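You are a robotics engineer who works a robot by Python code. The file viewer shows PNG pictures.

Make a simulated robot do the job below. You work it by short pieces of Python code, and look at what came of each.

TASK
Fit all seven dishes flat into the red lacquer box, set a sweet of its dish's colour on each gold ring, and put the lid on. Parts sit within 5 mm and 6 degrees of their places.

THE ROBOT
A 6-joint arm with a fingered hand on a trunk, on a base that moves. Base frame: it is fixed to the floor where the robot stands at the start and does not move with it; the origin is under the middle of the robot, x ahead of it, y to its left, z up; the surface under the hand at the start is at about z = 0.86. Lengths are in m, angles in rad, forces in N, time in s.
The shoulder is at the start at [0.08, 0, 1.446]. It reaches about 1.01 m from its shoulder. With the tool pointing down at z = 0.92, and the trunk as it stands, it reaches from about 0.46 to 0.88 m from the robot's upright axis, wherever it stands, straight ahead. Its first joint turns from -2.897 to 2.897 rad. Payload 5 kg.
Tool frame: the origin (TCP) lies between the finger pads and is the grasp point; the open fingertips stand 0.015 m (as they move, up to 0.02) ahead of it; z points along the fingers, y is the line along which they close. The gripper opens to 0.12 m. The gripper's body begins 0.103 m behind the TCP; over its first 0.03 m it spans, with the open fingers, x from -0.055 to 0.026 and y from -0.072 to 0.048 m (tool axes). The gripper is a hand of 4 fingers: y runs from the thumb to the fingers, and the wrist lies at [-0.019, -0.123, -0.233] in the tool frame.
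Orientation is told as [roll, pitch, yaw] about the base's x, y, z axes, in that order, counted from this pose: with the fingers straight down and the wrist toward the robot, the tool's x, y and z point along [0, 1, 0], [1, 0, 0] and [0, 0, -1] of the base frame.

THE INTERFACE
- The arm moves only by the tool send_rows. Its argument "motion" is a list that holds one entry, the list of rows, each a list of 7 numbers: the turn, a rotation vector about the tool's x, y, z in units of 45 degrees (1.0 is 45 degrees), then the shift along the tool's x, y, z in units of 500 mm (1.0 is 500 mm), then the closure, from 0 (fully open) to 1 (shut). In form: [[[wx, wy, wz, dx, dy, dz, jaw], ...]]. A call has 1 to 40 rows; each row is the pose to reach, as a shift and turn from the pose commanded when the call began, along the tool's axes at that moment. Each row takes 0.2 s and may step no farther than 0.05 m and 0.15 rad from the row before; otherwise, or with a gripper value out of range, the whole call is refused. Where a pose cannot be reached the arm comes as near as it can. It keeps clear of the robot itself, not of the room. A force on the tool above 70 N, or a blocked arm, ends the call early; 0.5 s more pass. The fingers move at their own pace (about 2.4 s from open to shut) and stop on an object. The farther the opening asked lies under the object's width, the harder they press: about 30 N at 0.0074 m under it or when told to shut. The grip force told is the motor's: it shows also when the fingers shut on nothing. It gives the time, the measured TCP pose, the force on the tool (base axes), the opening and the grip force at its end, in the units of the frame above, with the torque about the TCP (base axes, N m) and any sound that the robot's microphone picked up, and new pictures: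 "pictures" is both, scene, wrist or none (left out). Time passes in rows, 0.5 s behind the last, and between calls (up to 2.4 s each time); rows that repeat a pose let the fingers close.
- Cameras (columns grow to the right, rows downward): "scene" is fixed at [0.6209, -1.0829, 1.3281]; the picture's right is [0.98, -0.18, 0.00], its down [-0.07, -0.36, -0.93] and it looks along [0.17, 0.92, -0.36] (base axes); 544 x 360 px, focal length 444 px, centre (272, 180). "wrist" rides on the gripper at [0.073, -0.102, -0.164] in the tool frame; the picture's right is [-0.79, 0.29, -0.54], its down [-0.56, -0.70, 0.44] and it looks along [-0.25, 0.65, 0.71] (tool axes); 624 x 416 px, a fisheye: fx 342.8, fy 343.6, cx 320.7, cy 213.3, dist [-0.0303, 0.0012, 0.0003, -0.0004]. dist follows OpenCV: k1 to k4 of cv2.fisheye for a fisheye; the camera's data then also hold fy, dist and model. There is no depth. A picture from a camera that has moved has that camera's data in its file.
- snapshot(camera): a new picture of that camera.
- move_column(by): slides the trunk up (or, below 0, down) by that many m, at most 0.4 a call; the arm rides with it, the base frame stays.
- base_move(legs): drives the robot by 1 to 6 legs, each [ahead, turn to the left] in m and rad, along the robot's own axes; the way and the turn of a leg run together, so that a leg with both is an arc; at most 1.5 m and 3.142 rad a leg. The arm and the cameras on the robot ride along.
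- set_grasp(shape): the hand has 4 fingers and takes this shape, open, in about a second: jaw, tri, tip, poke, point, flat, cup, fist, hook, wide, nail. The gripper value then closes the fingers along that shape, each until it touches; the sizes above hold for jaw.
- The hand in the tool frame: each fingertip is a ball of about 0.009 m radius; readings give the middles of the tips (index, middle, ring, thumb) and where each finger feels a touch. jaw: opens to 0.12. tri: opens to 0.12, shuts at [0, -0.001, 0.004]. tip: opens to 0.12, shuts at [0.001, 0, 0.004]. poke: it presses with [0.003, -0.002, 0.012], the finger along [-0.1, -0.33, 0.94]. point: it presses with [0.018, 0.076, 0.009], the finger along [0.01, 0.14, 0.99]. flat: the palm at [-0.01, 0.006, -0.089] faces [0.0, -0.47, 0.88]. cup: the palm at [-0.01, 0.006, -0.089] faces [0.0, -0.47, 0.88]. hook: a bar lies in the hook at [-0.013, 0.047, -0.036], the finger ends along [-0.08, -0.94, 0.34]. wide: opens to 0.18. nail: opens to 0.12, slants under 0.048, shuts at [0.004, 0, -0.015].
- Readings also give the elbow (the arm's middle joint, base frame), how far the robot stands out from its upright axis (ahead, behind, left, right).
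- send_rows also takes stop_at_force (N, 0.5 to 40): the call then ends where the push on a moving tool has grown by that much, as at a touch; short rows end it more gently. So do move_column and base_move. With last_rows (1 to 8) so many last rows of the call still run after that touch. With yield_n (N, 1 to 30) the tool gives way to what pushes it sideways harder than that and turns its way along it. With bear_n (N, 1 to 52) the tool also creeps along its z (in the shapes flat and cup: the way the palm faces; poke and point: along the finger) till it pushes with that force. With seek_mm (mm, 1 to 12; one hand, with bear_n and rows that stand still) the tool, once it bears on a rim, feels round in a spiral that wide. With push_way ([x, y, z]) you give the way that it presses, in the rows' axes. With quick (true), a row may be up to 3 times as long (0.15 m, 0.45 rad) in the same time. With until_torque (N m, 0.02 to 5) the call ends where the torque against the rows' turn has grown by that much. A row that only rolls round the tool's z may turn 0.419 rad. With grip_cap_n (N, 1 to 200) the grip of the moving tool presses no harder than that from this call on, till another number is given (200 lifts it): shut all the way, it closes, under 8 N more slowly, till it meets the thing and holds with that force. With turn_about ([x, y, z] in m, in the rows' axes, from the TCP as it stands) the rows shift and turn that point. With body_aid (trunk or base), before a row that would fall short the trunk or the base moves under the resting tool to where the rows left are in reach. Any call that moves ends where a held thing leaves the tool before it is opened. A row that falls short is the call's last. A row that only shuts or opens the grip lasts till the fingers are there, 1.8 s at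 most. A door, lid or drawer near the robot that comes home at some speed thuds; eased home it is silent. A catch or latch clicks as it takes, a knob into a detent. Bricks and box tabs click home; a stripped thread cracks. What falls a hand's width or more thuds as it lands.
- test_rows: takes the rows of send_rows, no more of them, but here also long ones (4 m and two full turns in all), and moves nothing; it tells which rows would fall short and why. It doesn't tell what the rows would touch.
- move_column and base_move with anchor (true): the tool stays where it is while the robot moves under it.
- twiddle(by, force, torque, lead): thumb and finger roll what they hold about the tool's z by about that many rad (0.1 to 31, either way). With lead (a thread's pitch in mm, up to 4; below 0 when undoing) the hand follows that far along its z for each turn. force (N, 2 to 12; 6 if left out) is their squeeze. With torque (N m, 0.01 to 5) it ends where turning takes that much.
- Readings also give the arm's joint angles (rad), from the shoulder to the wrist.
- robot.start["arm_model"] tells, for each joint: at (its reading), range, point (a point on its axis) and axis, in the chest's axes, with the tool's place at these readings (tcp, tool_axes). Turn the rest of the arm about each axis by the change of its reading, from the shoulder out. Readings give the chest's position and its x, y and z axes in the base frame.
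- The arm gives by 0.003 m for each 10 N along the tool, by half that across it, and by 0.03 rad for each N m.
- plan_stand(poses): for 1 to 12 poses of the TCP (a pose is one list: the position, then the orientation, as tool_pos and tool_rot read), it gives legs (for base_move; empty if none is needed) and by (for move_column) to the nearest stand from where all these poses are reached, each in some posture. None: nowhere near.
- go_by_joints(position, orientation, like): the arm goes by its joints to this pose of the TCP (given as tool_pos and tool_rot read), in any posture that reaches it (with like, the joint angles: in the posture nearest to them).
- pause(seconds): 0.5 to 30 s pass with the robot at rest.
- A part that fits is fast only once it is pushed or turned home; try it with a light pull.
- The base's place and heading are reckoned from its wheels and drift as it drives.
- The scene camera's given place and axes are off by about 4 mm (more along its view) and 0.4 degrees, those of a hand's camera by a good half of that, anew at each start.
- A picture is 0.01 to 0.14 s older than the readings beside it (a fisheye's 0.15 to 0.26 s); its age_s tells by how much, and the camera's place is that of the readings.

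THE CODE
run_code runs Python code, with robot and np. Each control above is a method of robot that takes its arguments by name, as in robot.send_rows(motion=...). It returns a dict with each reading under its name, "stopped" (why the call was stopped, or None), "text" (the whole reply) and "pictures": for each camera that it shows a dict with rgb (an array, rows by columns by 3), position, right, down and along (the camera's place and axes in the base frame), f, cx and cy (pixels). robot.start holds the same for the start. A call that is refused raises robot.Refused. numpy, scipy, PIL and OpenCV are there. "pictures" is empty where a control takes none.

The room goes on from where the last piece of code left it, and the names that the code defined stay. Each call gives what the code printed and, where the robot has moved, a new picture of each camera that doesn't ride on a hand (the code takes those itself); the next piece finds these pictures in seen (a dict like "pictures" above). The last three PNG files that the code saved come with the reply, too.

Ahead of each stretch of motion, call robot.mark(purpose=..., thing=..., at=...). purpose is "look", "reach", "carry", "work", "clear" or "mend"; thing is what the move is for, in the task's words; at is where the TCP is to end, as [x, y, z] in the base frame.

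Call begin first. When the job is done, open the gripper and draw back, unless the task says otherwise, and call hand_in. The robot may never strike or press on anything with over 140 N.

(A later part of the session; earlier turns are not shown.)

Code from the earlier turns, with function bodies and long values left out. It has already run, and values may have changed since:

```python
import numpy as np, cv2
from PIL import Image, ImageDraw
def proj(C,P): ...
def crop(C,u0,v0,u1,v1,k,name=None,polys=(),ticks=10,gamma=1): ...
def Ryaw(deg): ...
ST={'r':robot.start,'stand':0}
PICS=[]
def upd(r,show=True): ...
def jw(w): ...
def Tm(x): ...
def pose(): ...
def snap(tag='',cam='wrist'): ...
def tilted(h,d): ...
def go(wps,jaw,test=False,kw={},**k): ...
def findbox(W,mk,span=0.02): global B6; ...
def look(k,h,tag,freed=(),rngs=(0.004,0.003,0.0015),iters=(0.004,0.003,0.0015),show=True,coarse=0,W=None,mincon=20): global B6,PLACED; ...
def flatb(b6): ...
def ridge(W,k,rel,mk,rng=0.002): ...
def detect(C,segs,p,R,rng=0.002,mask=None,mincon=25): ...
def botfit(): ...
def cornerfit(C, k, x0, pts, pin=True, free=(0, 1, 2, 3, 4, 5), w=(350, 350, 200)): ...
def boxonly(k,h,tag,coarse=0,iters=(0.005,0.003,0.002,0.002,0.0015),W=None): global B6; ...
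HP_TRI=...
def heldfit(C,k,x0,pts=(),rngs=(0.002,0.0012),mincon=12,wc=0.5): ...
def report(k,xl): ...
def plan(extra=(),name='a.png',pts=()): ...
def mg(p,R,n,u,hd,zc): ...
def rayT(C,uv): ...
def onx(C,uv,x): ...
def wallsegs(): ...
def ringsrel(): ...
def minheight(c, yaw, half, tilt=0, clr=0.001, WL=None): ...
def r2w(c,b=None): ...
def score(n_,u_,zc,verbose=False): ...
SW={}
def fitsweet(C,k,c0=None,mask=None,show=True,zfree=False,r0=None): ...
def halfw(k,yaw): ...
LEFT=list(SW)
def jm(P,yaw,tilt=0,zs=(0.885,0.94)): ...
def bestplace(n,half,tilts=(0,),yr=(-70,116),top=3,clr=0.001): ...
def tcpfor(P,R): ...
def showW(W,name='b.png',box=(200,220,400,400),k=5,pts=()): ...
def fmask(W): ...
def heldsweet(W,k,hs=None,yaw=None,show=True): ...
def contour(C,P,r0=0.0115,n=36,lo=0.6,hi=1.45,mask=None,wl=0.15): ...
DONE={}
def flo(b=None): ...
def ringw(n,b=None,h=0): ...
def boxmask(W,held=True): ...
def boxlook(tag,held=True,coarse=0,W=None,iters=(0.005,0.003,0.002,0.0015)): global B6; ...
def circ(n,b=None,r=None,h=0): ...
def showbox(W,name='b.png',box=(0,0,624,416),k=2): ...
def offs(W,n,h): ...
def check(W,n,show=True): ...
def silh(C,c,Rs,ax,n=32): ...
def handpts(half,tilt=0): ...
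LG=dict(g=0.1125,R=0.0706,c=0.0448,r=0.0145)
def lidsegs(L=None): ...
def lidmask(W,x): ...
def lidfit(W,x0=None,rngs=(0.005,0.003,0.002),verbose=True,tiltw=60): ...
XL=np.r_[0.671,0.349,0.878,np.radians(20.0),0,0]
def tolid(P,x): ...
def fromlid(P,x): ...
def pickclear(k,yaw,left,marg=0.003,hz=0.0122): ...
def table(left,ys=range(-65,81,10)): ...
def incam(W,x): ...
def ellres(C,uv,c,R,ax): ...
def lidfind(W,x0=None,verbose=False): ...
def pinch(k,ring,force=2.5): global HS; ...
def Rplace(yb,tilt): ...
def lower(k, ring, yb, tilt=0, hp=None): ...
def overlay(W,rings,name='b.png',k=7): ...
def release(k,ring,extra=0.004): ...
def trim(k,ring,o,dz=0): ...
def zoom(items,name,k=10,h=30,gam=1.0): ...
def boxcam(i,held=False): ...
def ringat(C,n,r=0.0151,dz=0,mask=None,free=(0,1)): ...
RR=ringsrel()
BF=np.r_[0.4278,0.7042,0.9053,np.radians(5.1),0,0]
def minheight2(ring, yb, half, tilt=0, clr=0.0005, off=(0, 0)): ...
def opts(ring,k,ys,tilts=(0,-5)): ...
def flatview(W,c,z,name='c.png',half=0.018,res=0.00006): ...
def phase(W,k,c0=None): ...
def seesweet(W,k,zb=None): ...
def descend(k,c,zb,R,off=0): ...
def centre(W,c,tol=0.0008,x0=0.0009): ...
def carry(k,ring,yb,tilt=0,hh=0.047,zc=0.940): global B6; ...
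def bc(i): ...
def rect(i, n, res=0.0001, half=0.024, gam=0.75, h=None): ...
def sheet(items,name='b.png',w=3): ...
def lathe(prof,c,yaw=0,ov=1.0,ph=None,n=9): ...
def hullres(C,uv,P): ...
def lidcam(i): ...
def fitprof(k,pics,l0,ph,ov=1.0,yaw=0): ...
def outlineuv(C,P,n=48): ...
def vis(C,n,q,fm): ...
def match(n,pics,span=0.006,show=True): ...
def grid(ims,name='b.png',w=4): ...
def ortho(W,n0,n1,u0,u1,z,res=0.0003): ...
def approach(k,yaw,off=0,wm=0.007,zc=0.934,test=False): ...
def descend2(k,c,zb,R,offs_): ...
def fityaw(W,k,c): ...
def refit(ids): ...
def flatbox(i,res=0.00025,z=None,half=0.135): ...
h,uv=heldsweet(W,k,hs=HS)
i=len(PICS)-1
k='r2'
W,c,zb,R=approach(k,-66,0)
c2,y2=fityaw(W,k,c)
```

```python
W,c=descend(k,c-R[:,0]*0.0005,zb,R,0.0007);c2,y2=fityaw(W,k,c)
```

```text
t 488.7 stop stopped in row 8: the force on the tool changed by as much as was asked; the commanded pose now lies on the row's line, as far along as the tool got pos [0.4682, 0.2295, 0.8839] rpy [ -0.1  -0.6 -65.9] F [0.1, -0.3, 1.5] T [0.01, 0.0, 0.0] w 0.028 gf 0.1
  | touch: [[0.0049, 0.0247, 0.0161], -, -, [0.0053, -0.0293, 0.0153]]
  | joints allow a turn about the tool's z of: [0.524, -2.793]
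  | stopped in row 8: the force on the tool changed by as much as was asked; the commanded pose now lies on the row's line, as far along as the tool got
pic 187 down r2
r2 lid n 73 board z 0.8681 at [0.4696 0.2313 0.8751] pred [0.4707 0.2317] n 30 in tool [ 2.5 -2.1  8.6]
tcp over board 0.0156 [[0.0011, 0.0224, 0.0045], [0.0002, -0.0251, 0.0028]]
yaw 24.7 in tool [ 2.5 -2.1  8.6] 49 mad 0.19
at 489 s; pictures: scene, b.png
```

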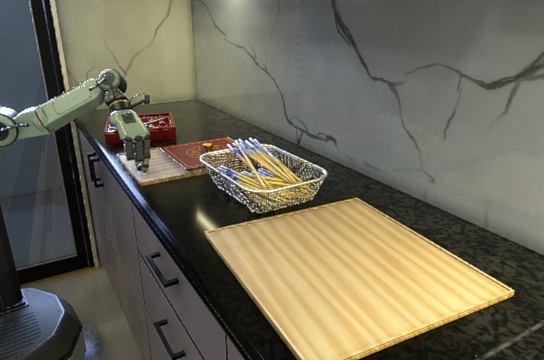

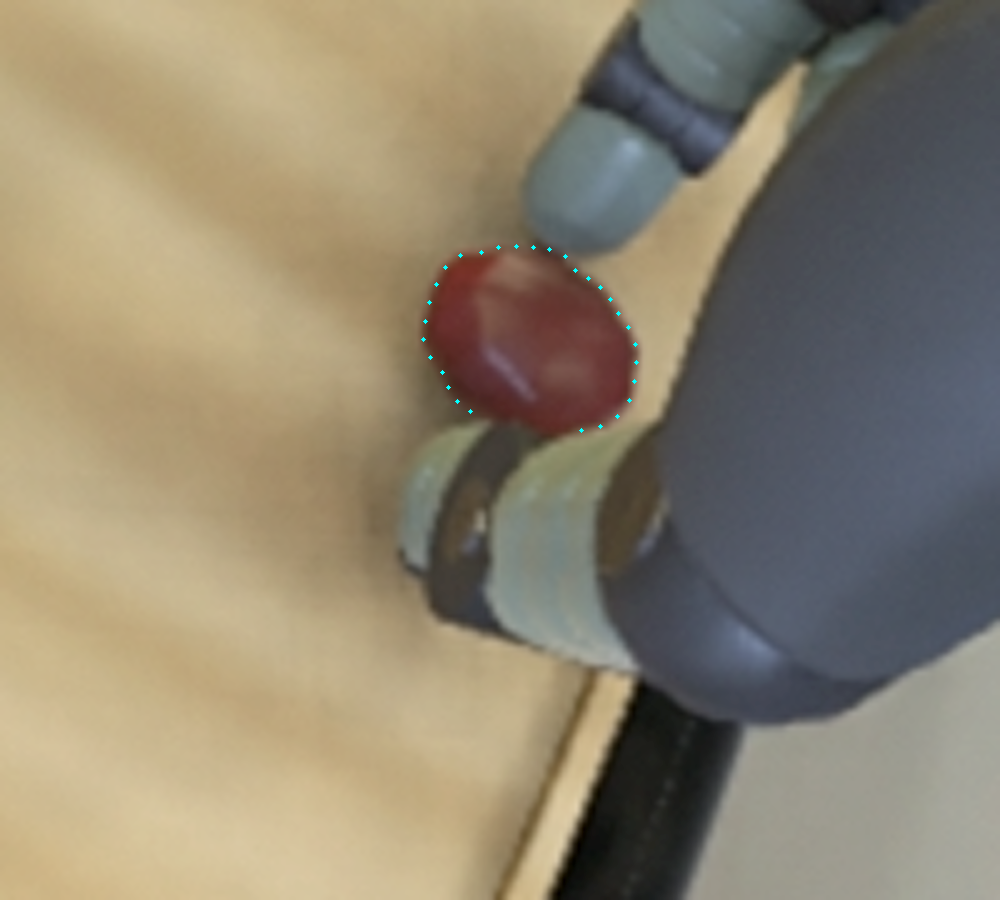

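```python
SW[k]['yaw']=y2
r=pinch(k,'A.1');opts('A.1',k,[-6,-3,0,3,6,9,12],tilts=(0,-4,4,-8,8))
```

```text
t 489.6 stop None pos [0.4683, 0.2295, 0.8839] rpy [ -0.1  -0.6 -65.9] F [-0.2, 0.2, 1.4] T [0.01, 0.02, 0.01] w 0.0199 gf 2.4
  | mean force: [0.0, -0.07, 0.82]
  | touch: [[0.0012, 0.0086, 0.0067], -, -, [0.0015, -0.015, 0.0084]]
  | joints allow a turn about the tool's z of: [0.524, -2.793]
tips [[0.0019, 0.0162, 0.0053], [-0.0127, -0.0037, -0.0574], [-0.0319, -0.0077, -0.0658], [0.0001, -0.0211, 0.003]]
t 490.7 stop None pos [0.4708, 0.2305, 0.8971] rpy [  0.   -0.6 -66.1] F [0.0, 0.7, -0.6] T [0.03, -0.01, 0.02] w 0.0174 gf 2.6
  | touch: [[0.0013, 0.0099, 0.0074], -, -, [-0.0007, -0.0119, 0.0054]]
  | joints allow a turn about the tool's z of: [0.524, -2.793]
pic 188 lifted r2
held r2 [ 1.5 -1.8 11.2] n 25 mad 0.16 mid [ 0.6 -1.7  3.7]
HS [ 2.  -2.5 10. ] [ 2.5 -3.3  8.7]
A.1 tilt 0 [(-6.0, 23, 26, 0.46), (-3.0, 23, 25, 0.48), (0.0, 21, 24, 0.49), (3.0, 21, 24, 0.51), (6.0, 22, 25, 0.52), (9.0, 23, 26, 0.54), (12.0, 23, 26, 0.55)]
A.1 tilt -4 [(-6.0, 21, 24, 0.5), (-3.0, 21, 24, 0.52), (0.0, 22, 25, 0.54), (3.0, 23, 26, 0.56), (6.0, 24, 27, 0.58), (9.0, 25, 28, 0.59), (12.0, 25, 28, 0.61)]
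A.1 tilt 4 [(-6.0, 25, 28, 0.42), (-3.0, 25, 27, 0.43), (0.0, 24, 26, 0.45), (3.0, 23, 25, 0.46), (6.0, 21, 23, 0.47), (9.0, 21, 24, 0.49), (12.0, 21, 25, 0.5)]
A.1 tilt -8 [(-6.0, 22, 24, 0.55), (-3.0, 23, 26, 0.57), (0.0, 24, 27, 0.59), (3.0, 25, 28, 0.61), (6.0, 26, 29, 0.63), (9.0, 27, 29, 0.65), (12.0, 27, 30, 0.67)]
A.1 tilt 8 [(-6.0, 28, 30, 0.38), (-3.0, 27, 29, 0.39), (0.0, 26, 28, 0.41), (3.0, 25, 27, 0.42), (6.0, 24, 26, 0.43), (9.0, 21, 25, 0.44), (12.0, 19, 23, 0.45)]
at 491 s; pictures: scene, b.png
```

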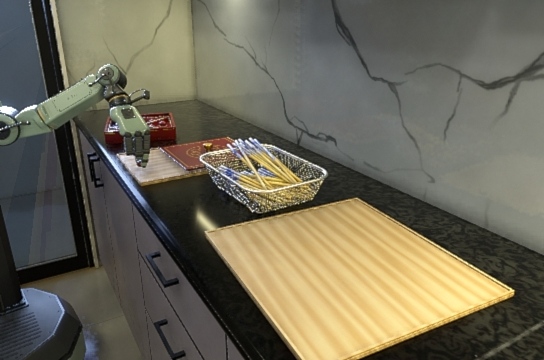

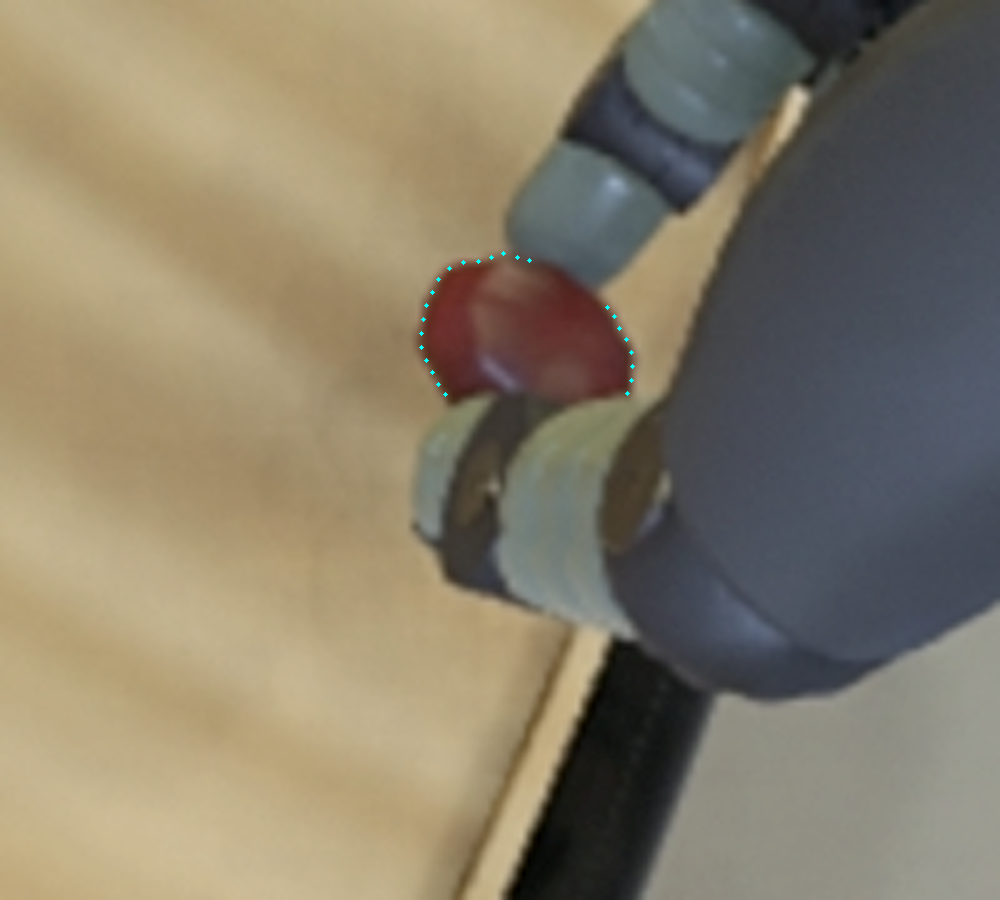

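```python
HS=np.array([0.0019,-0.0023,0.010])
print([(y,t,round(1e3*minheight2('A.1',y,0.019,t),1),round(1e3*minheight2('A.1',y,0.022,t),1)) for y in (0,1,2,3,4,5) for t in (0,2)])
W=carry(k,'A.1',2,0)
h,uv=heldsweet(W,k,hs=HS);showW(W,pts=uv)
```

```text
[(0, 0, np.float64(21.3), np.float64(23.7)), (0, 2, np.float64(22.5), np.float64(24.8)), (1, 0, np.float64(20.9), np.float64(23.3)), (1, 2, np.float64(22.1), np.float64(24.4)), (2, 0, np.float64(20.5), np.float64(23.5)), (2, 2, np.float64(21.7), np.float64(24.0)), (3, 0, np.float64(20.8), np.float64(23.8)), (3, 2, np.float64(21.3), np.float64(23.6)), (4, 0, np.float64(21.2), np.float64(24.1)), (4, 2, np.float64(20.8), np.float64(23.2)), (5, 0, np.float64(21.5), np.float64(24.4)), (5, 2, np.float64(20.4), np.float64(23.5))]
t 495.2 stop stopped in row 21: the held thing left the tool; the commanded pose is now the measured one pos [0.4277, 0.7497, 0.9276] rpy [ 0.1 -0.8  7.2] F [0.4, 0.1, -0.9] T [0.0, 0.04, -0.03] w 0.0061 gf 0.0
  | mean force: [0.14, -0.66, -0.81]
  | joints allow a turn about the tool's z of: [1.222, -2.094]
  | stopped in row 21: the held thing left the tool; the commanded pose is now the measured one
Traceback (most recent call last):
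  File "code224", line 3, in <module>
    W=carry(k,'A.1',2,0)
  File "code180", line 10, in carry
    if r['stopped']: raise RuntimeError(r['stopped'])
                     ^^^^^^^^^^^^^^^^^^^^^^^^^^^^^^^^
RuntimeError: stopped in row 21: the held thing left the tool; the commanded pose is now the measured one
at 495 s; pictures: scene
```

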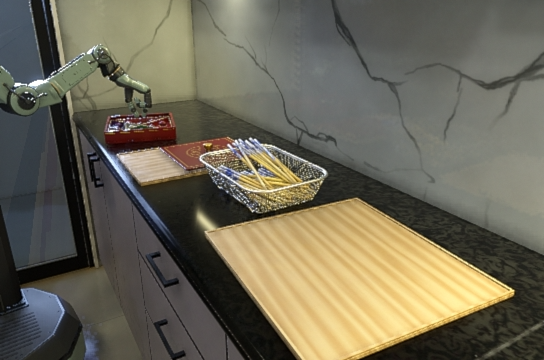

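```python
W=boxlook('check dropped',held=False);showbox(W,'a.png')
Image.fromarray(cv2.resize(seen['scene']['rgb'][90:200,80:260],None,fx=7,fy=7,interpolation=cv2.INTER_CUBIC)).save('b.png')
print(ST['r']['text'])
```

```text
pic 189 check dropped
box [0.4275 0.7049 0.9062] [ 5.07 -0.32 -0.  ]
t: 495.2
tool_pos: [0.4277, 0.7497, 0.9276]
tool_rot: [0.002, -0.014, 0.125]
wrist_force: [0.4, 0.1, -0.9]
mean force: [0.14, -0.66, -0.81]
ft_torque: [0.0, 0.04, -0.03]
grip_width: 0.0061
grip_force: 0.0
shape: tip
fingertips: [[0.0022, 0.0122, 0.0056], [-0.0108, -0.0045, -0.0558], [-0.0327, -0.0078, -0.0657], [-0.0005, -0.0165, 0.0044]]
joint angles: [-1.902, 0.581, 0.0, 1.424, -0.394, -1.468, 0.607]
elbow: [0.0779, 0.4802, 1.0516]
joints allow a turn about the tool's z of: [1.222, -2.094]
trunk travel left (down, up): [-0.649, 0.191]
robot x, y, heading: [-0.1347, 0.3675, -1.098]
stands out: [0.296, 0.296, 0.726, 0.338]
chest position: [-0.135, 0.3683, 1.3703]
chest axes: [[0.452, -0.892, 0.0], [0.892, 0.452, -0.0002], [0.0002, 0.0001, 1.0]]
stopped in row 21: the held thing left the tool; the commanded pose is now the measured one
at 495 s; pictures: a.png, b.png
```

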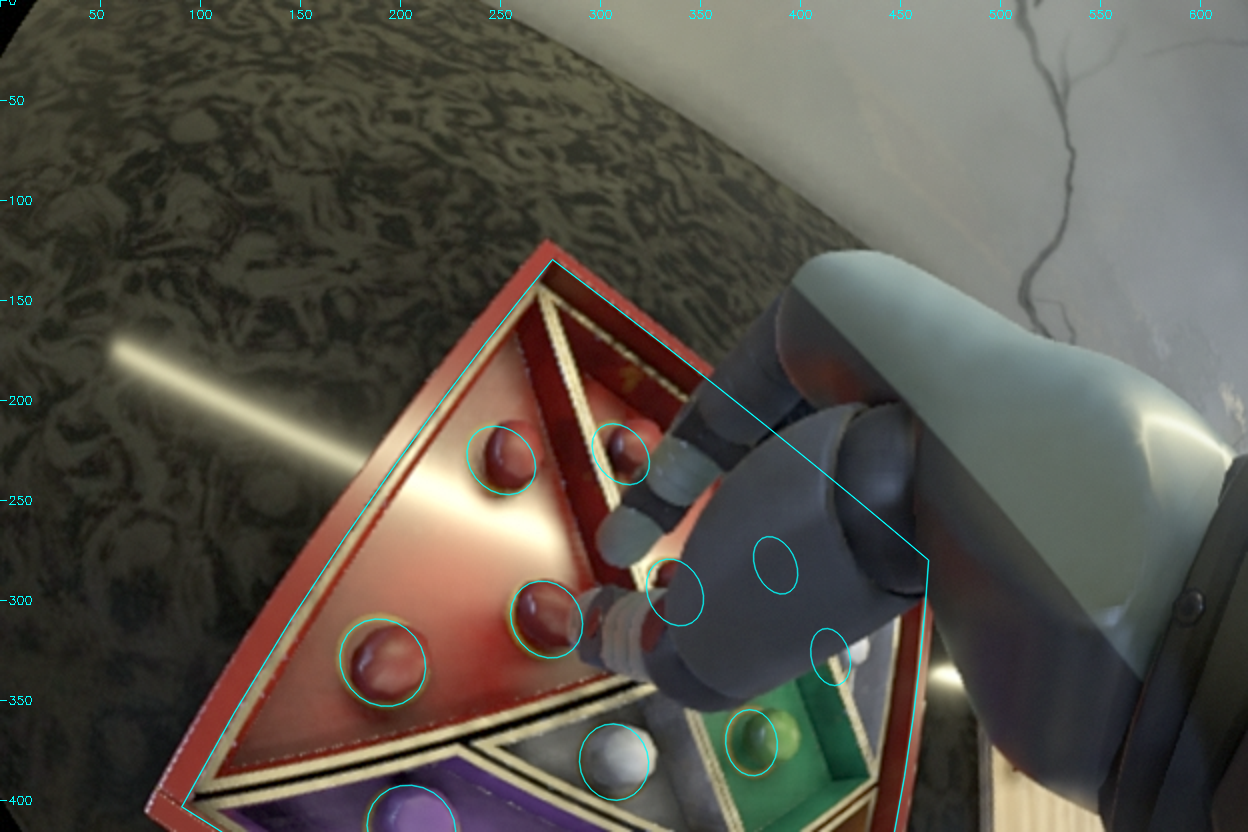

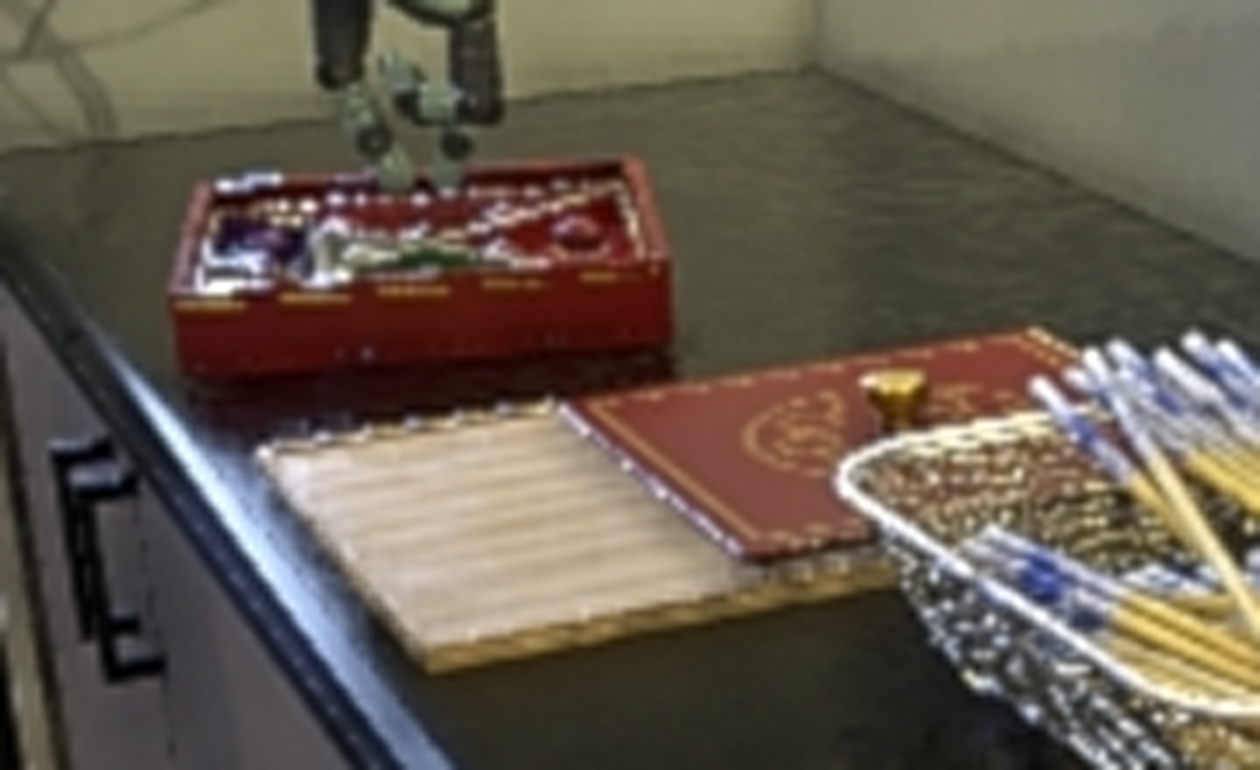

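```python
k='r2';p,R=pose();Rs=R@SW[k]['Rh'];SW[k]['yaw']=np.arctan2(Rs[1,0],Rs[0,0]);DONE['A.1']=k;LEFT.remove(k)
W=boxlook('check dropped 2',held=False);i=len(PICS)-1
print(W['age_s'] if 'age_s' in W else None)
sheet([(i,'A.1'),(189,'A.1'),(i,'A.2'),(i,'A.0'),(i,'S2.0'),(i,'B.2')],'a.png')
crop(W,230,270,320,350,10,'b.png',ticks=10,gamma=0.7)
d,im=match('A.1',[i],span=0.005);Image.fromarray(np.hstack(im)).save('c.png')
```

```text
pic 190 check dropped 2
box [0.4275 0.7048 0.9061] [ 5.07 -0.31 -0.06]
0.254
A.1 r2 sweet [-1.3  1.9] ring [0. 0.] 0 => off [-1.3  1.9] 2.3 mm
at 495 s; pictures: a.png, b.png, c.png
```

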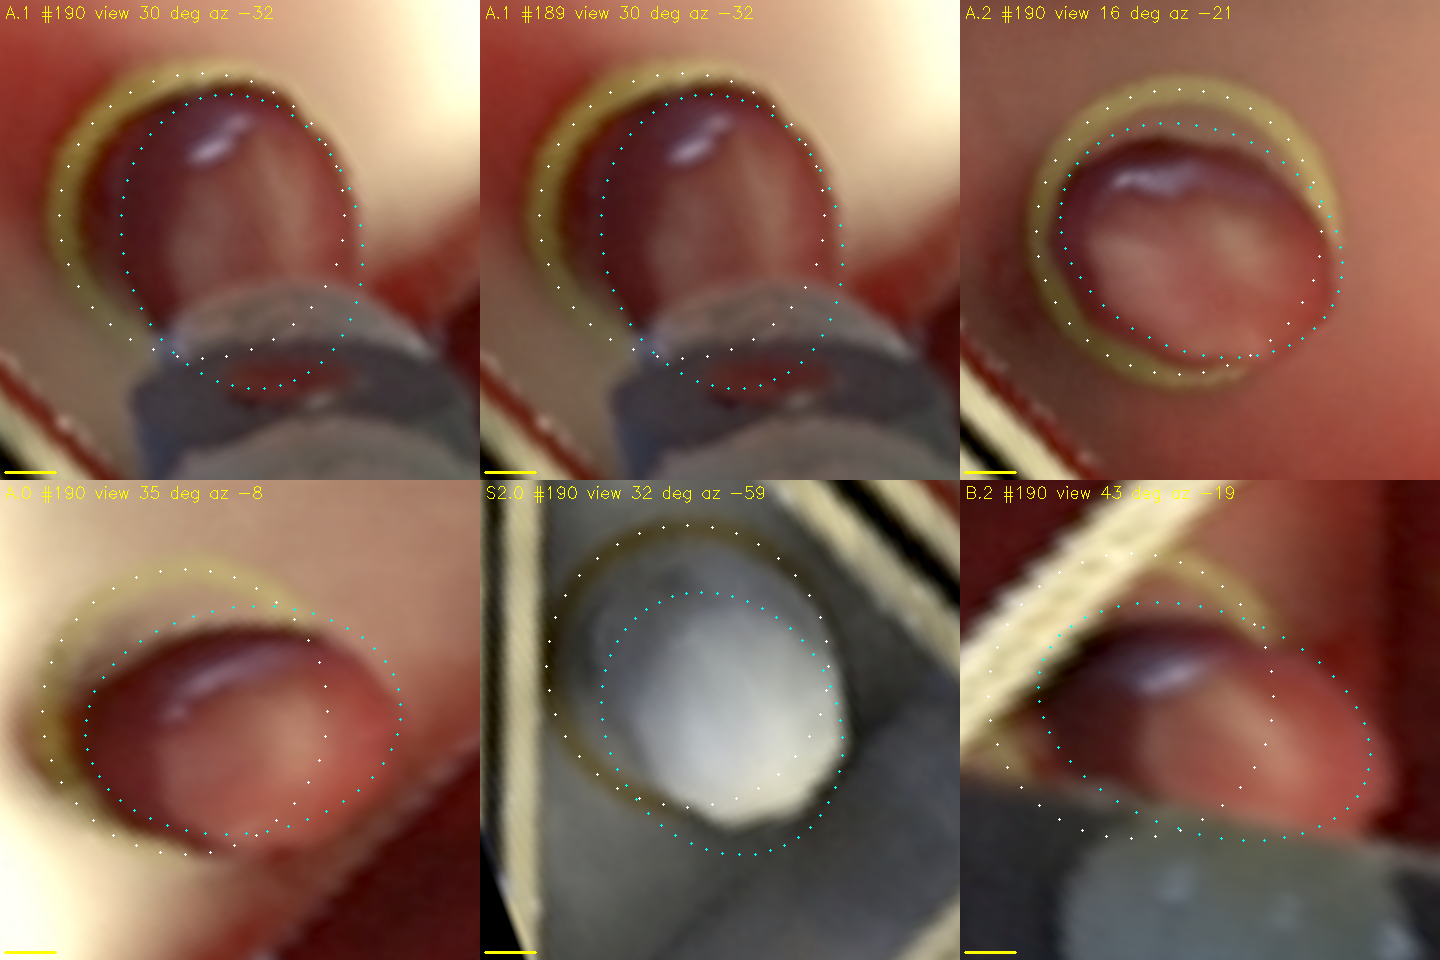

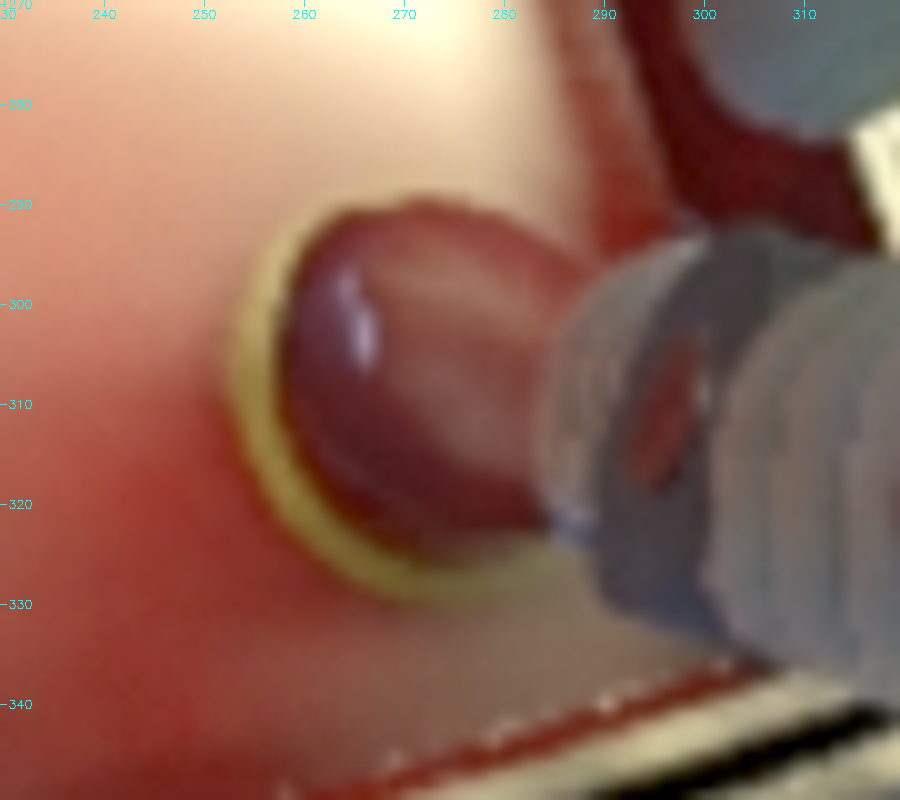

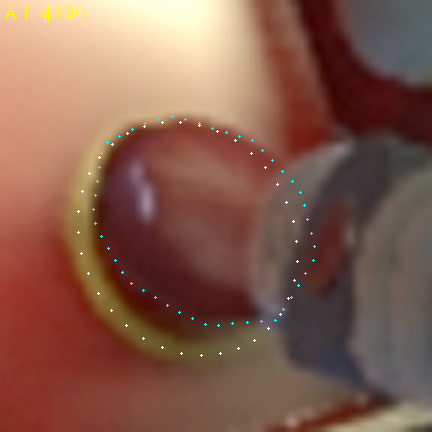

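```python
kn=np.r_[XL[:2],0.89];cand=[]
for j in range(len(PICS)):
    W=PICS[j]
    if 'tp' in W:
        try: q=proj(W,kn)
        except Exception: continue
        d=kn-W['position']
        if d@W['along']>0.05 and 25<q[0]<600 and 25<q[1]<392 and not fmask(W)(q): cand.append((round(float(np.linalg.norm(d)),3),j,W['tag'],round(float(np.degrees(np.arctan2(np.hypot(*d[:2]),-d[2]))))))
cand.sort();print(cand[:40])
def pin(W,c,half=0.035,n=420):
    d=c-W['position'];d/=np.linalg.norm(d);r=np.cross(d,[0,0,1]);r/=np.linalg.norm(r);u=np.cross(r,d);g=np.linspace(-half,half,n);X,Y=np.meshgrid(g,-g)
    uv=proj(W,(c+X[...,None]*r+Y[...,None]*u).reshape(-1,3)).astype(np.float32).reshape(n,n,2)
    return cv2.remap(W['rgb'],uv[...,0],uv[...,1],cv2.INTER_CUBIC)
sel=[c for c in cand[:60:8]][:6]+[c for c in cand if c[1] in (184,)]+[c for c in cand if c[3]>60][:1]
ims=[]
for c_ in sel:
    im=pin(PICS[c_[1]],kn);cv2.putText(im,str(c_),(5,15),0,0.5,(0,255,255),1);ims.append(im)
while len(ims)%4: ims.append(np.zeros_like(ims[0]))
Image.fromarray(np.vstack([np.hstack(ims[i:i+4]) for i in range(0,len(ims),4)])).save('a.png')
print(LG)
```

```text
[(0.234, 128, 'down o2', 48), (0.243, 129, 'lifted o2', 45), (0.251, 127, 'low o2', 43), (0.281, 181, 'down r1', 56), (0.288, 182, 'lifted r1', 54), (0.295, 92, 'round r6', 56), (0.295, 93, 'round r6 b', 57), (0.295, 94, 'gripped r6', 57), (0.295, 180, 'low r1', 52), (0.296, 97, 'r6 down', 58), (0.3, 98, 'gripped r6 b', 59), (0.302, 95, 'lifted r6', 55), (0.302, 96, 'r6 again', 55), (0.306, 146, 'down r5', 59), (0.307, 99, 'lifted r6 b', 57), (0.307, 100, 'lifted r6 c', 57), (0.309, 91, 'low r6', 53), (0.313, 120, 'lifted w2', 57), (0.313, 147, 'lifted r5', 57), (0.316, 105, 'down g', 61), (0.316, 106, 'down g again', 61), (0.319, 145, 'low r5',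 55), (0.32, 118, 'low w2', 55), (0.323, 107, 'lifted g', 58), (0.329, 104, 'low g', 57), (0.333, 112, 'down r4', 62), (0.337, 134, 'down p2', 62), (0.341, 113, 'lifted r4', 60), (0.344, 135, 'lifted p2', 60), (0.347, 111, 'low r4', 58), (0.349, 133, 'low p2', 59), (0.358, 136, 'over P.0', 57), (0.369, 114, 'creep r4', 59), (0.376, 89, 'sweets hover', 50), (0.389, 153, 'down p1', 66), (0.395, 154, 'lifted p1', 64), (0.433, 0, 'after turn', 27), (0.468, 36, 'M carried', 58), (0.492, 184, 'down B.0', 71), (0.493, 185, 'released B.0', 71)]
{'g': 0.11265, 'R': 0.07, 'c': 0.0448, 'r': 0.0133}
at 495 s; pictures: a.png
```

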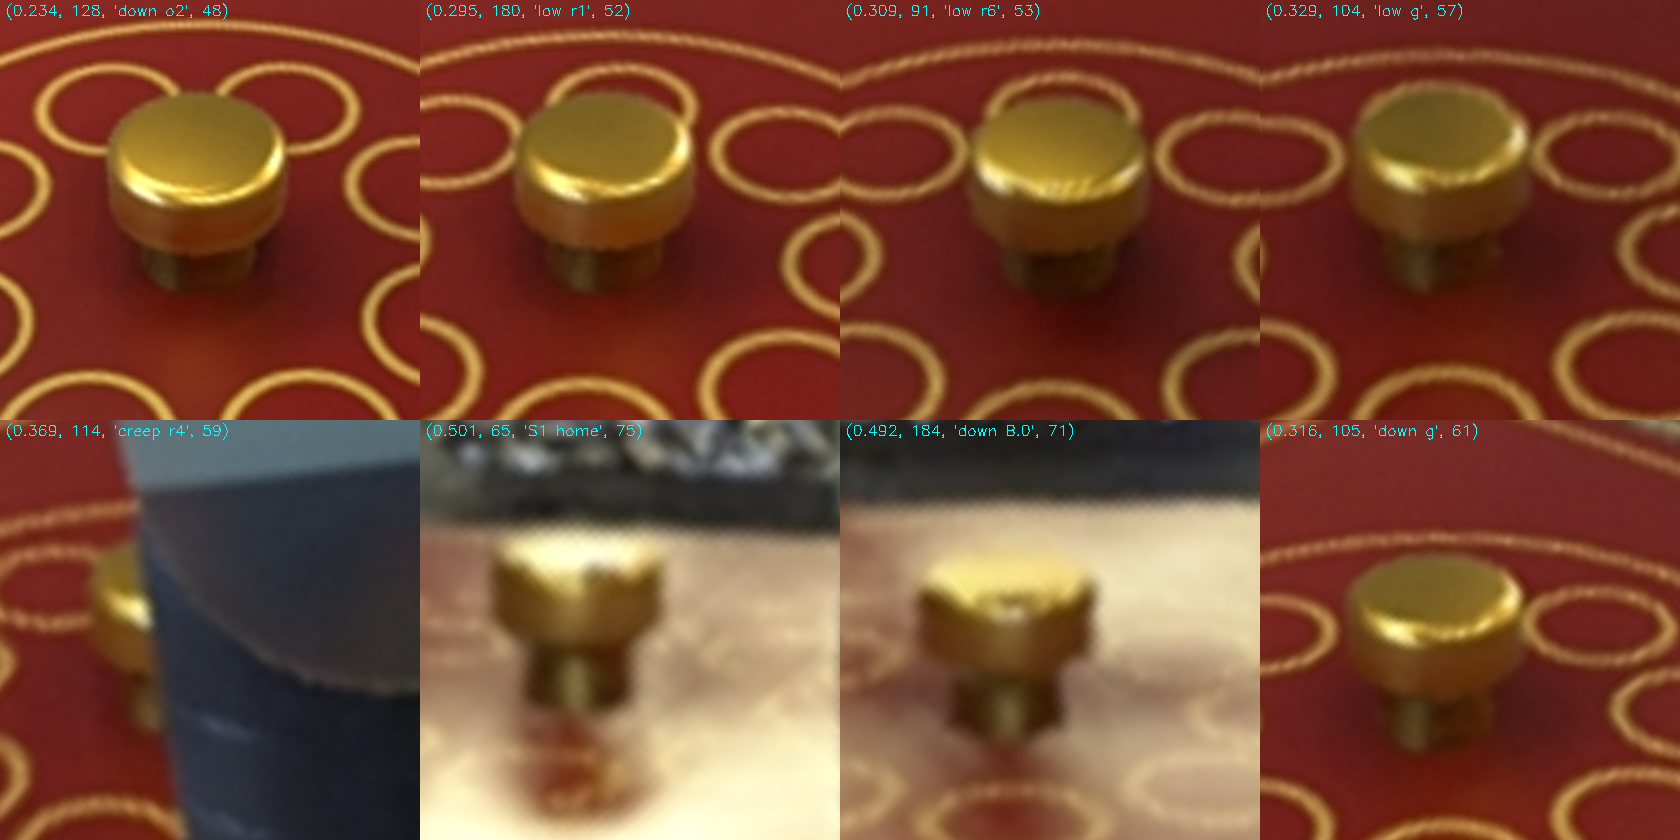

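```python
V1=np.array([0.505,0.695,0.975])
robot.mark(purpose='clear',thing='red sweet',at=[float(v) for v in V1])
p,R=pose()
r=go([(p+[0.008,-0.005,0.025],R),(V1,Ryaw(12))],jw(0.06),v=0.035,blend=0.02,acc=2,jaw0=ST['jaw'],jspan=(0,1),hold=0)
Wa=boxlook('clear box',held=False);ia=len(PICS)-1
robot.mark(purpose='reach',thing='lid',at=[0.671,0.349,0.9])
upd(robot.set_grasp(shape='tri'));ST['jaw']=0.0;HANDPOLY=HP_TRI
Wb=snap('check tri');ib=len(PICS)-1
showbox(Wb,'b.png')
sheet([(ib,'A.1'),(ia,'A.1'),(ib,'A.0'),(ib,'B.2'),(ia,'B.1'),(ia,'B.0')],'a.png')
```

```text
t 497.0 stop None pos [0.5056, 0.6947, 0.973] rpy [-0.2  0.1 12.1] F [0.1, 0.7, 1.3] T [-0.01, -0.01, 0.02] w 0.0406 gf 0.0
  | joints allow a turn about the tool's z of: [1.222, -1.745]
pic 191 clear box
box [0.4277 0.7055 0.9062] [ 5.01 -0.01  0.1 ]
t 498.2 stop None pos [0.5055, 0.6949, 0.9727] rpy [-0.2  0.1 12.1] F [0.2, -0.8, 0.4] T [-0.03, -0.01, -0.01] w 0.1118 gf 0.1
pic 192 check tri
at 499 s; pictures: scene, b.png, a.png
```

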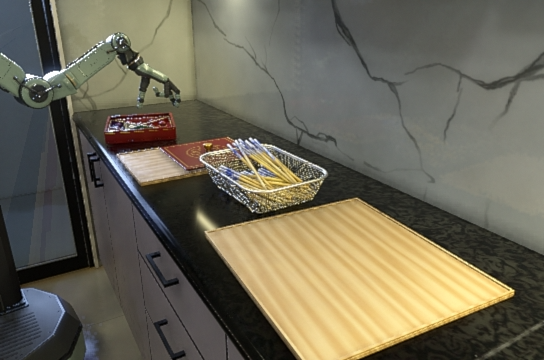

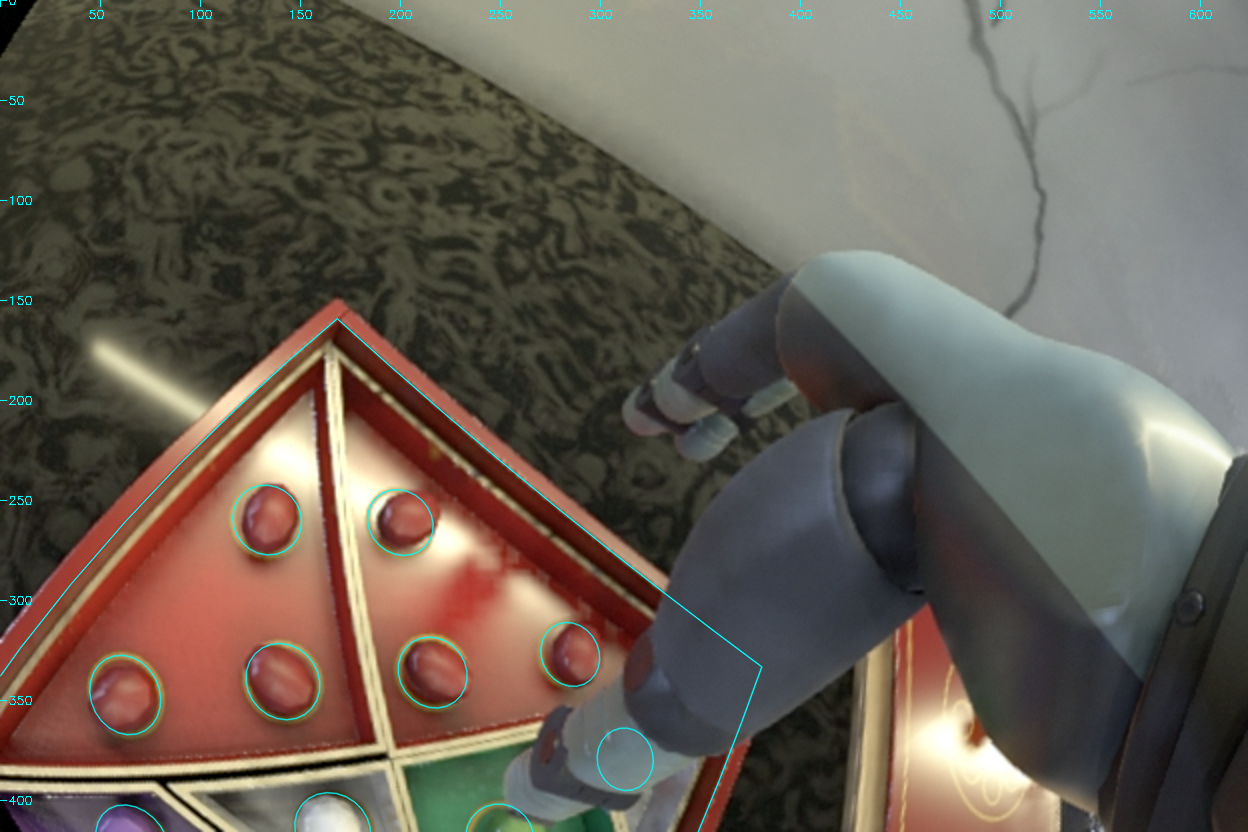

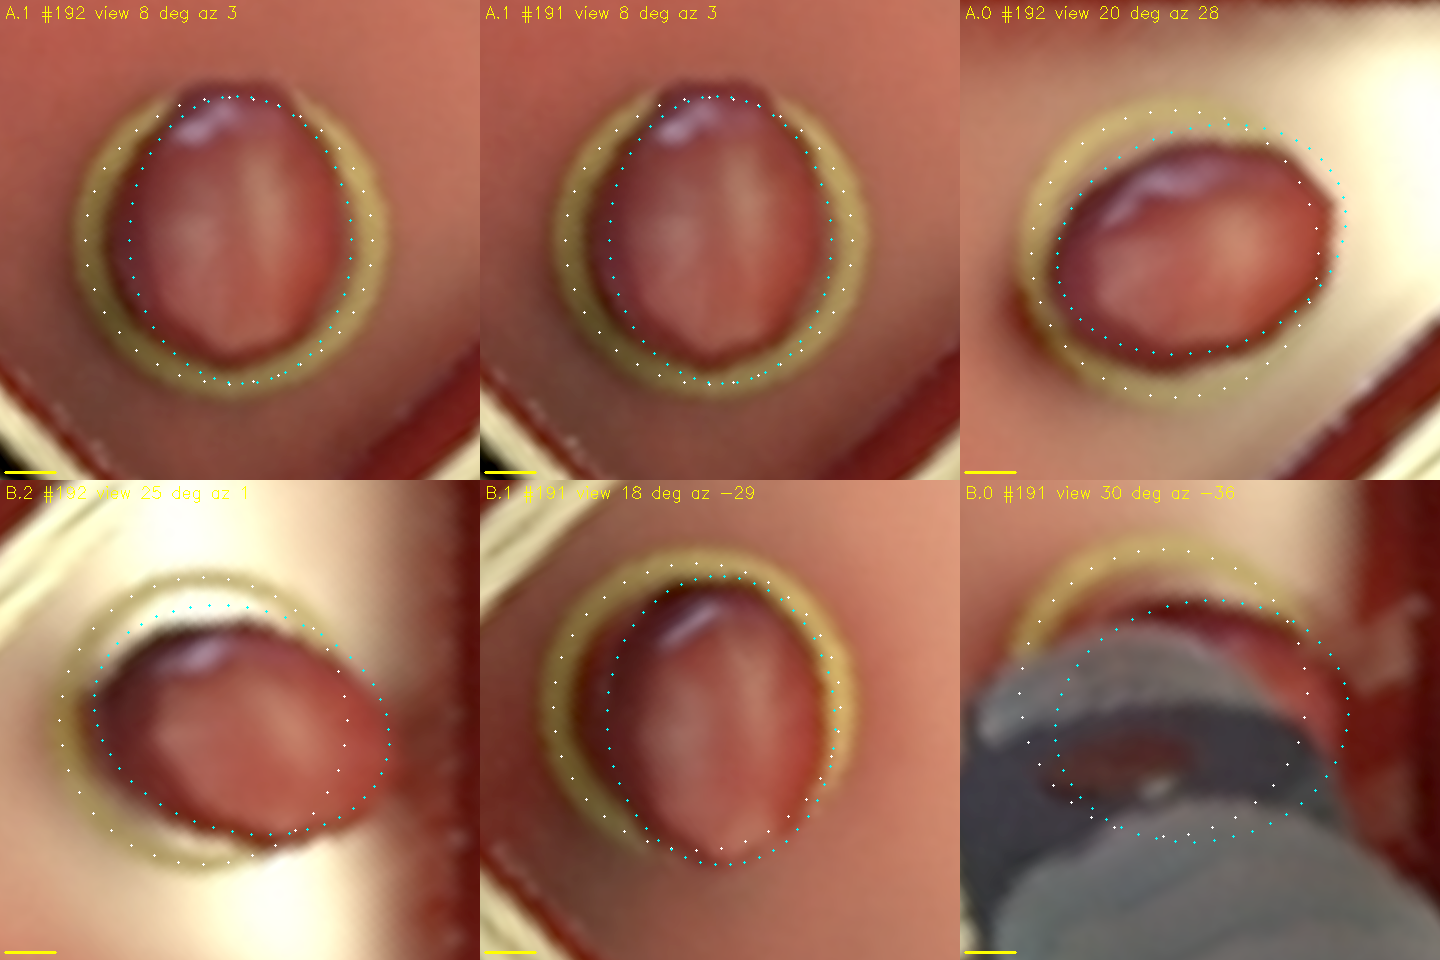

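```python
first={n:[j for j in range(len(PICS)) if PICS[j]['tag']=='released '+n] for n in RR}
items=[]
for n in ['S1.0','M.1','P.0','P.1','Q.0','B.0']:
    j0=first[n][0] if first[n] else 100;cs=[]
    for j in range(j0,len(PICS)):
        W=PICS[j];c=ringw(n,BF,0.009);d=c-W['position']
        if np.linalg.norm(d)>0.33 or d@W['along']<0.05: continue
        q=proj(W,c)
        if 12<q[0]<610 and 12<q[1]<402 and not fmask(W)(q) and not W['tag'].startswith(('low','lifted','creep')): cs.append((round(float(np.degrees(np.arctan2(np.hypot(*d[:2]),-d[2])))),j))
    cs.sort();print(n,cs[:8]);items+=[(j,n) for _,j in cs[:2]]
sheet(items,'a.png',w=4)
```

```text
S1.0 [(21, 126), (33, 124), (33, 125), (33, 191), (33, 192), (49, 130), (54, 132), (55, 131)]
M.1 [(31, 162), (37, 163), (39, 132), (57, 166)]
P.0 [(24, 177), (28, 179), (36, 168), (39, 144), (40, 169), (40, 170), (40, 171), (40, 172)]
P.1 [(18, 177), (27, 168), (30, 169), (30, 170), (30, 171), (30, 172), (37, 158), (51, 163)]
Q.0 [(13, 126), (15, 121), (16, 122), (16, 123), (16, 124), (16, 125), (29, 168), (32, 169)]
B.0 [(30, 192), (36, 185)]
at 499 s; pictures: a.png
```

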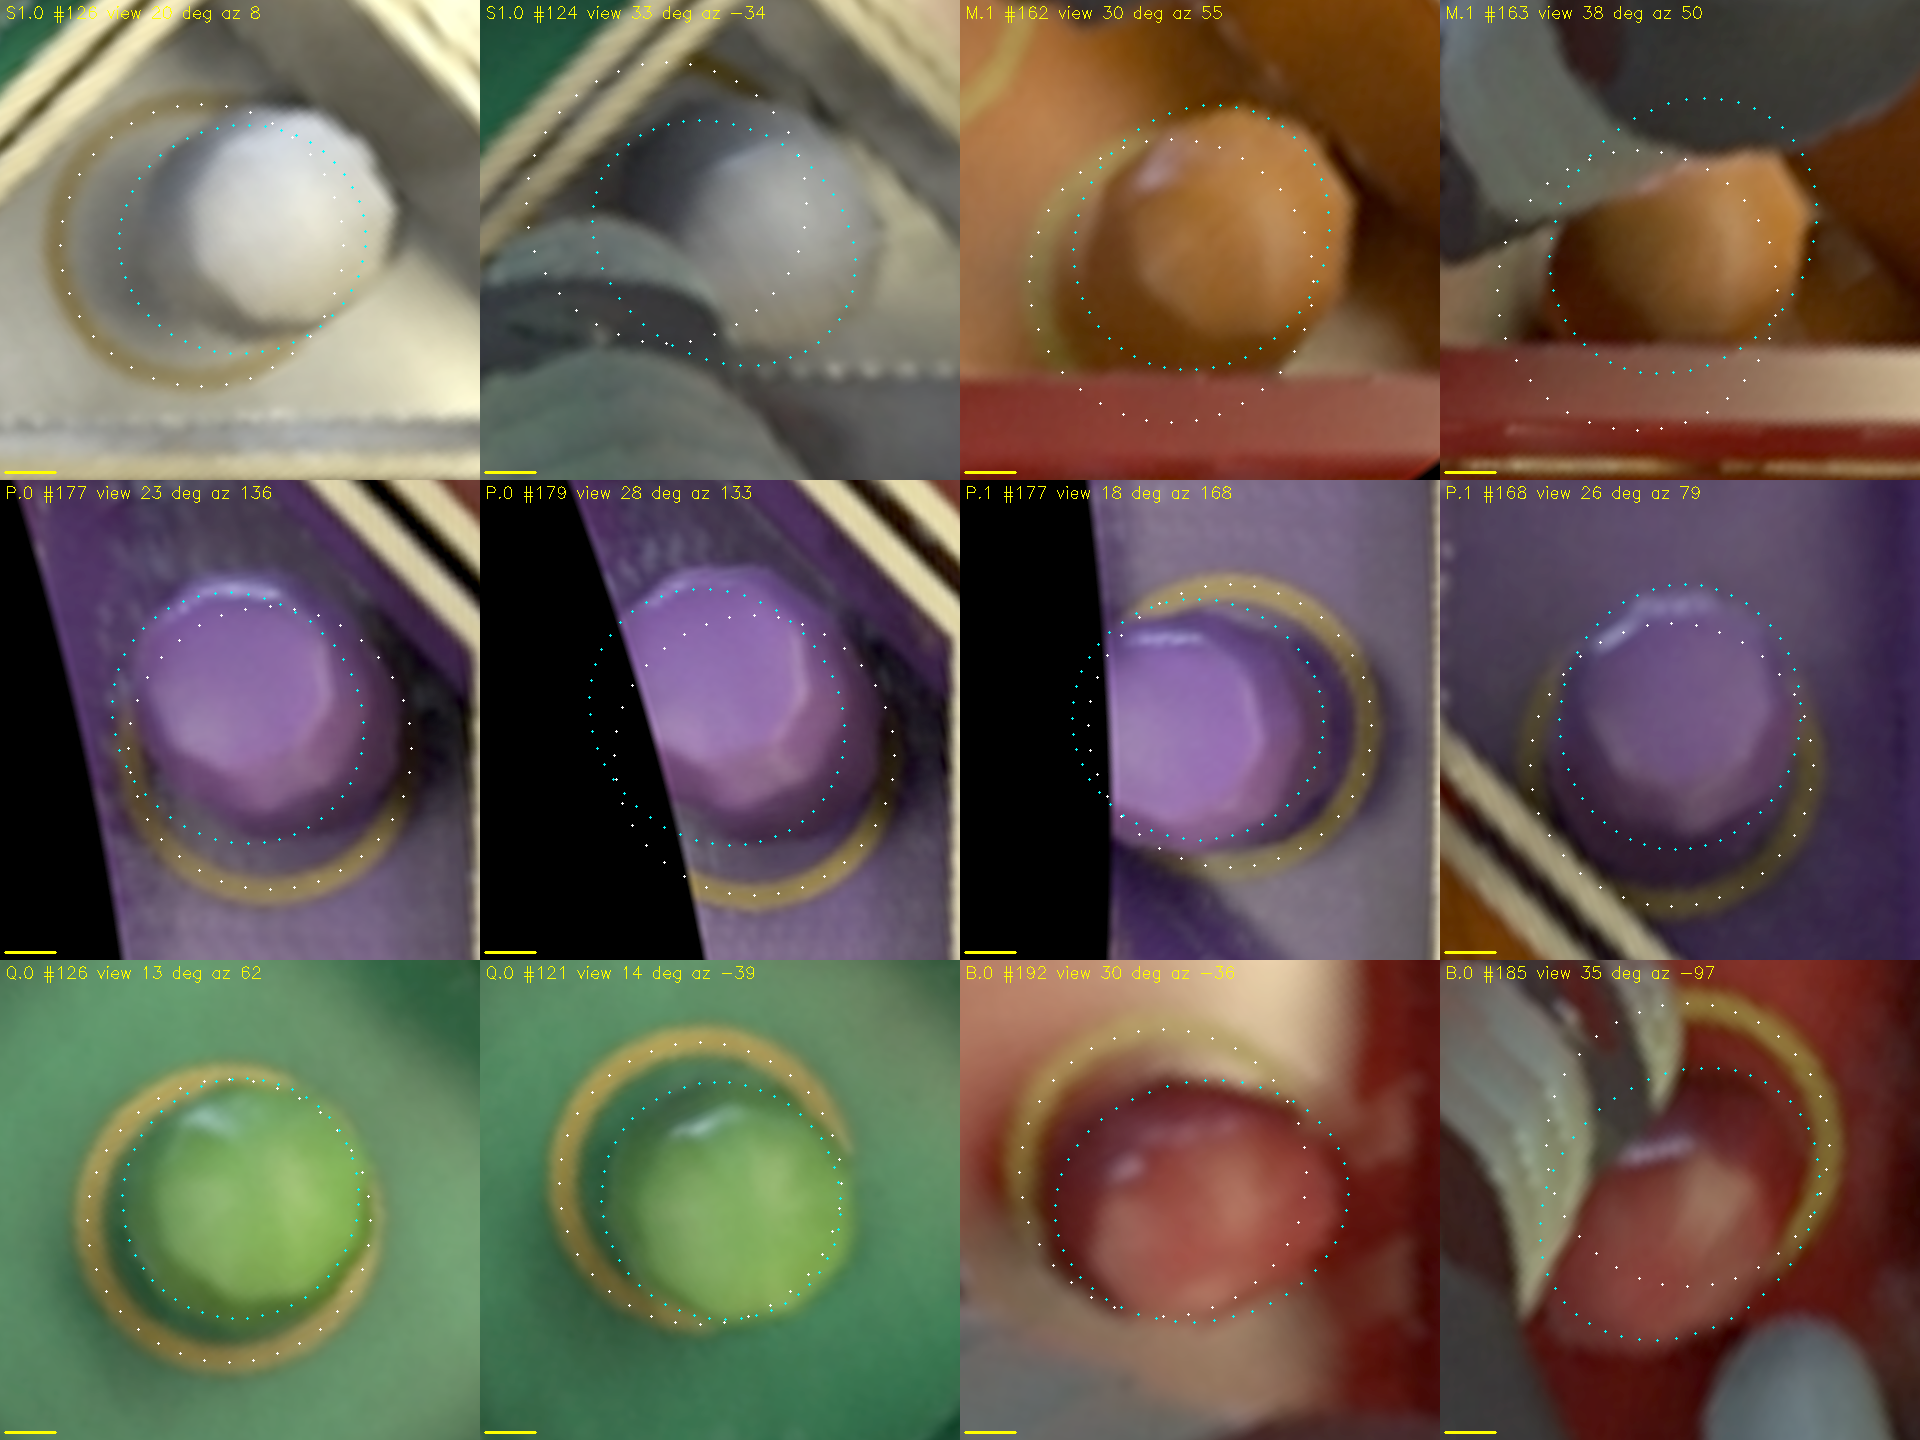

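```python
sheet([(172,'M.1'),(170,'M.1'),(183,'M.1'),(190,'S1.0')],'c.png',w=4)
BOXF=np.array([0.4275,0.7049,0.9062,np.radians(5.05),0,0])
RL=Ryaw(22)
kn=np.array([0.672,0.350]);KY=0.00075
hv=np.r_[kn,0.932]-RL[:,1]*KY
robot.mark(purpose='reach',thing='lid',at=[float(kn[0]),float(kn[1]),0.900])
r=go([(hv+[0,0,0.035],RL),(hv,RL)],jw(0.046),v=0.04,blend=0.03,acc=4,jaw0=0.0,jspan=(0,0.7),hold=2)
W=snap('over lid');x,o=lidfind(W);print(len(o),np.round(x[:3],4),np.round(np.degrees(x[3:]),2));print('knob in tool',np.round((x[:3]+[0,0,0.0195]-W['tp'])@W['tR']*1e3,1),W['tips'])
def knobpolys(x):
    a=np.linspace(0,2*np.pi,40);p,R=Tm(x);g=LG['g']
    out=[p+np.c_[r*np.cos(a),r*np.sin(a),np.full(40,z)]@R.T for r,z in ((0.0145,0.015),(0.0145,0.024),(LG['R'],0))]
    sq=np.array([[-1,-1],[1,-1],[1,1],[-1,1],[-1,-1]],float);t=np.linspace(0,4,81);S_=np.c_[np.interp(t,range(5),sq[:,0]),np.interp(t,range(5),sq[:,1])]
    return out+[p+np.c_[S_*h,np.zeros(81)]@R.T for h in (g,0.1282)]
crop(W,0,0,624,416,2,'a.png',ticks=50,gamma=0.8,polys=knobpolys(x))
```

```text
t 504.0 stop None pos [0.6693, 0.3524, 0.9331] rpy [-0.1  0.2 21.9] F [-0.3, 0.9, -0.1] T [0.03, 0.0, 0.01] w 0.0465 gf 0.1
  | mean force: [0.11, 0.48, -0.3]
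  | joints allow a turn about the tool's z of: [1.571, -0.524]
pic 193 over lid
90 [0.6724 0.3509 0.8782] [ 2.007e+01 -1.000e-02 -1.000e-02]
knob in tool [-1.   1.8 34.9] [[ 0.0105  0.0323  0.0054]
 [-0.0106  0.0319  0.0051]
 [-0.0327 -0.0078 -0.0657]
 [-0.0002 -0.0342  0.0027]]
at 504 s; pictures: scene, c.png, a.png
```

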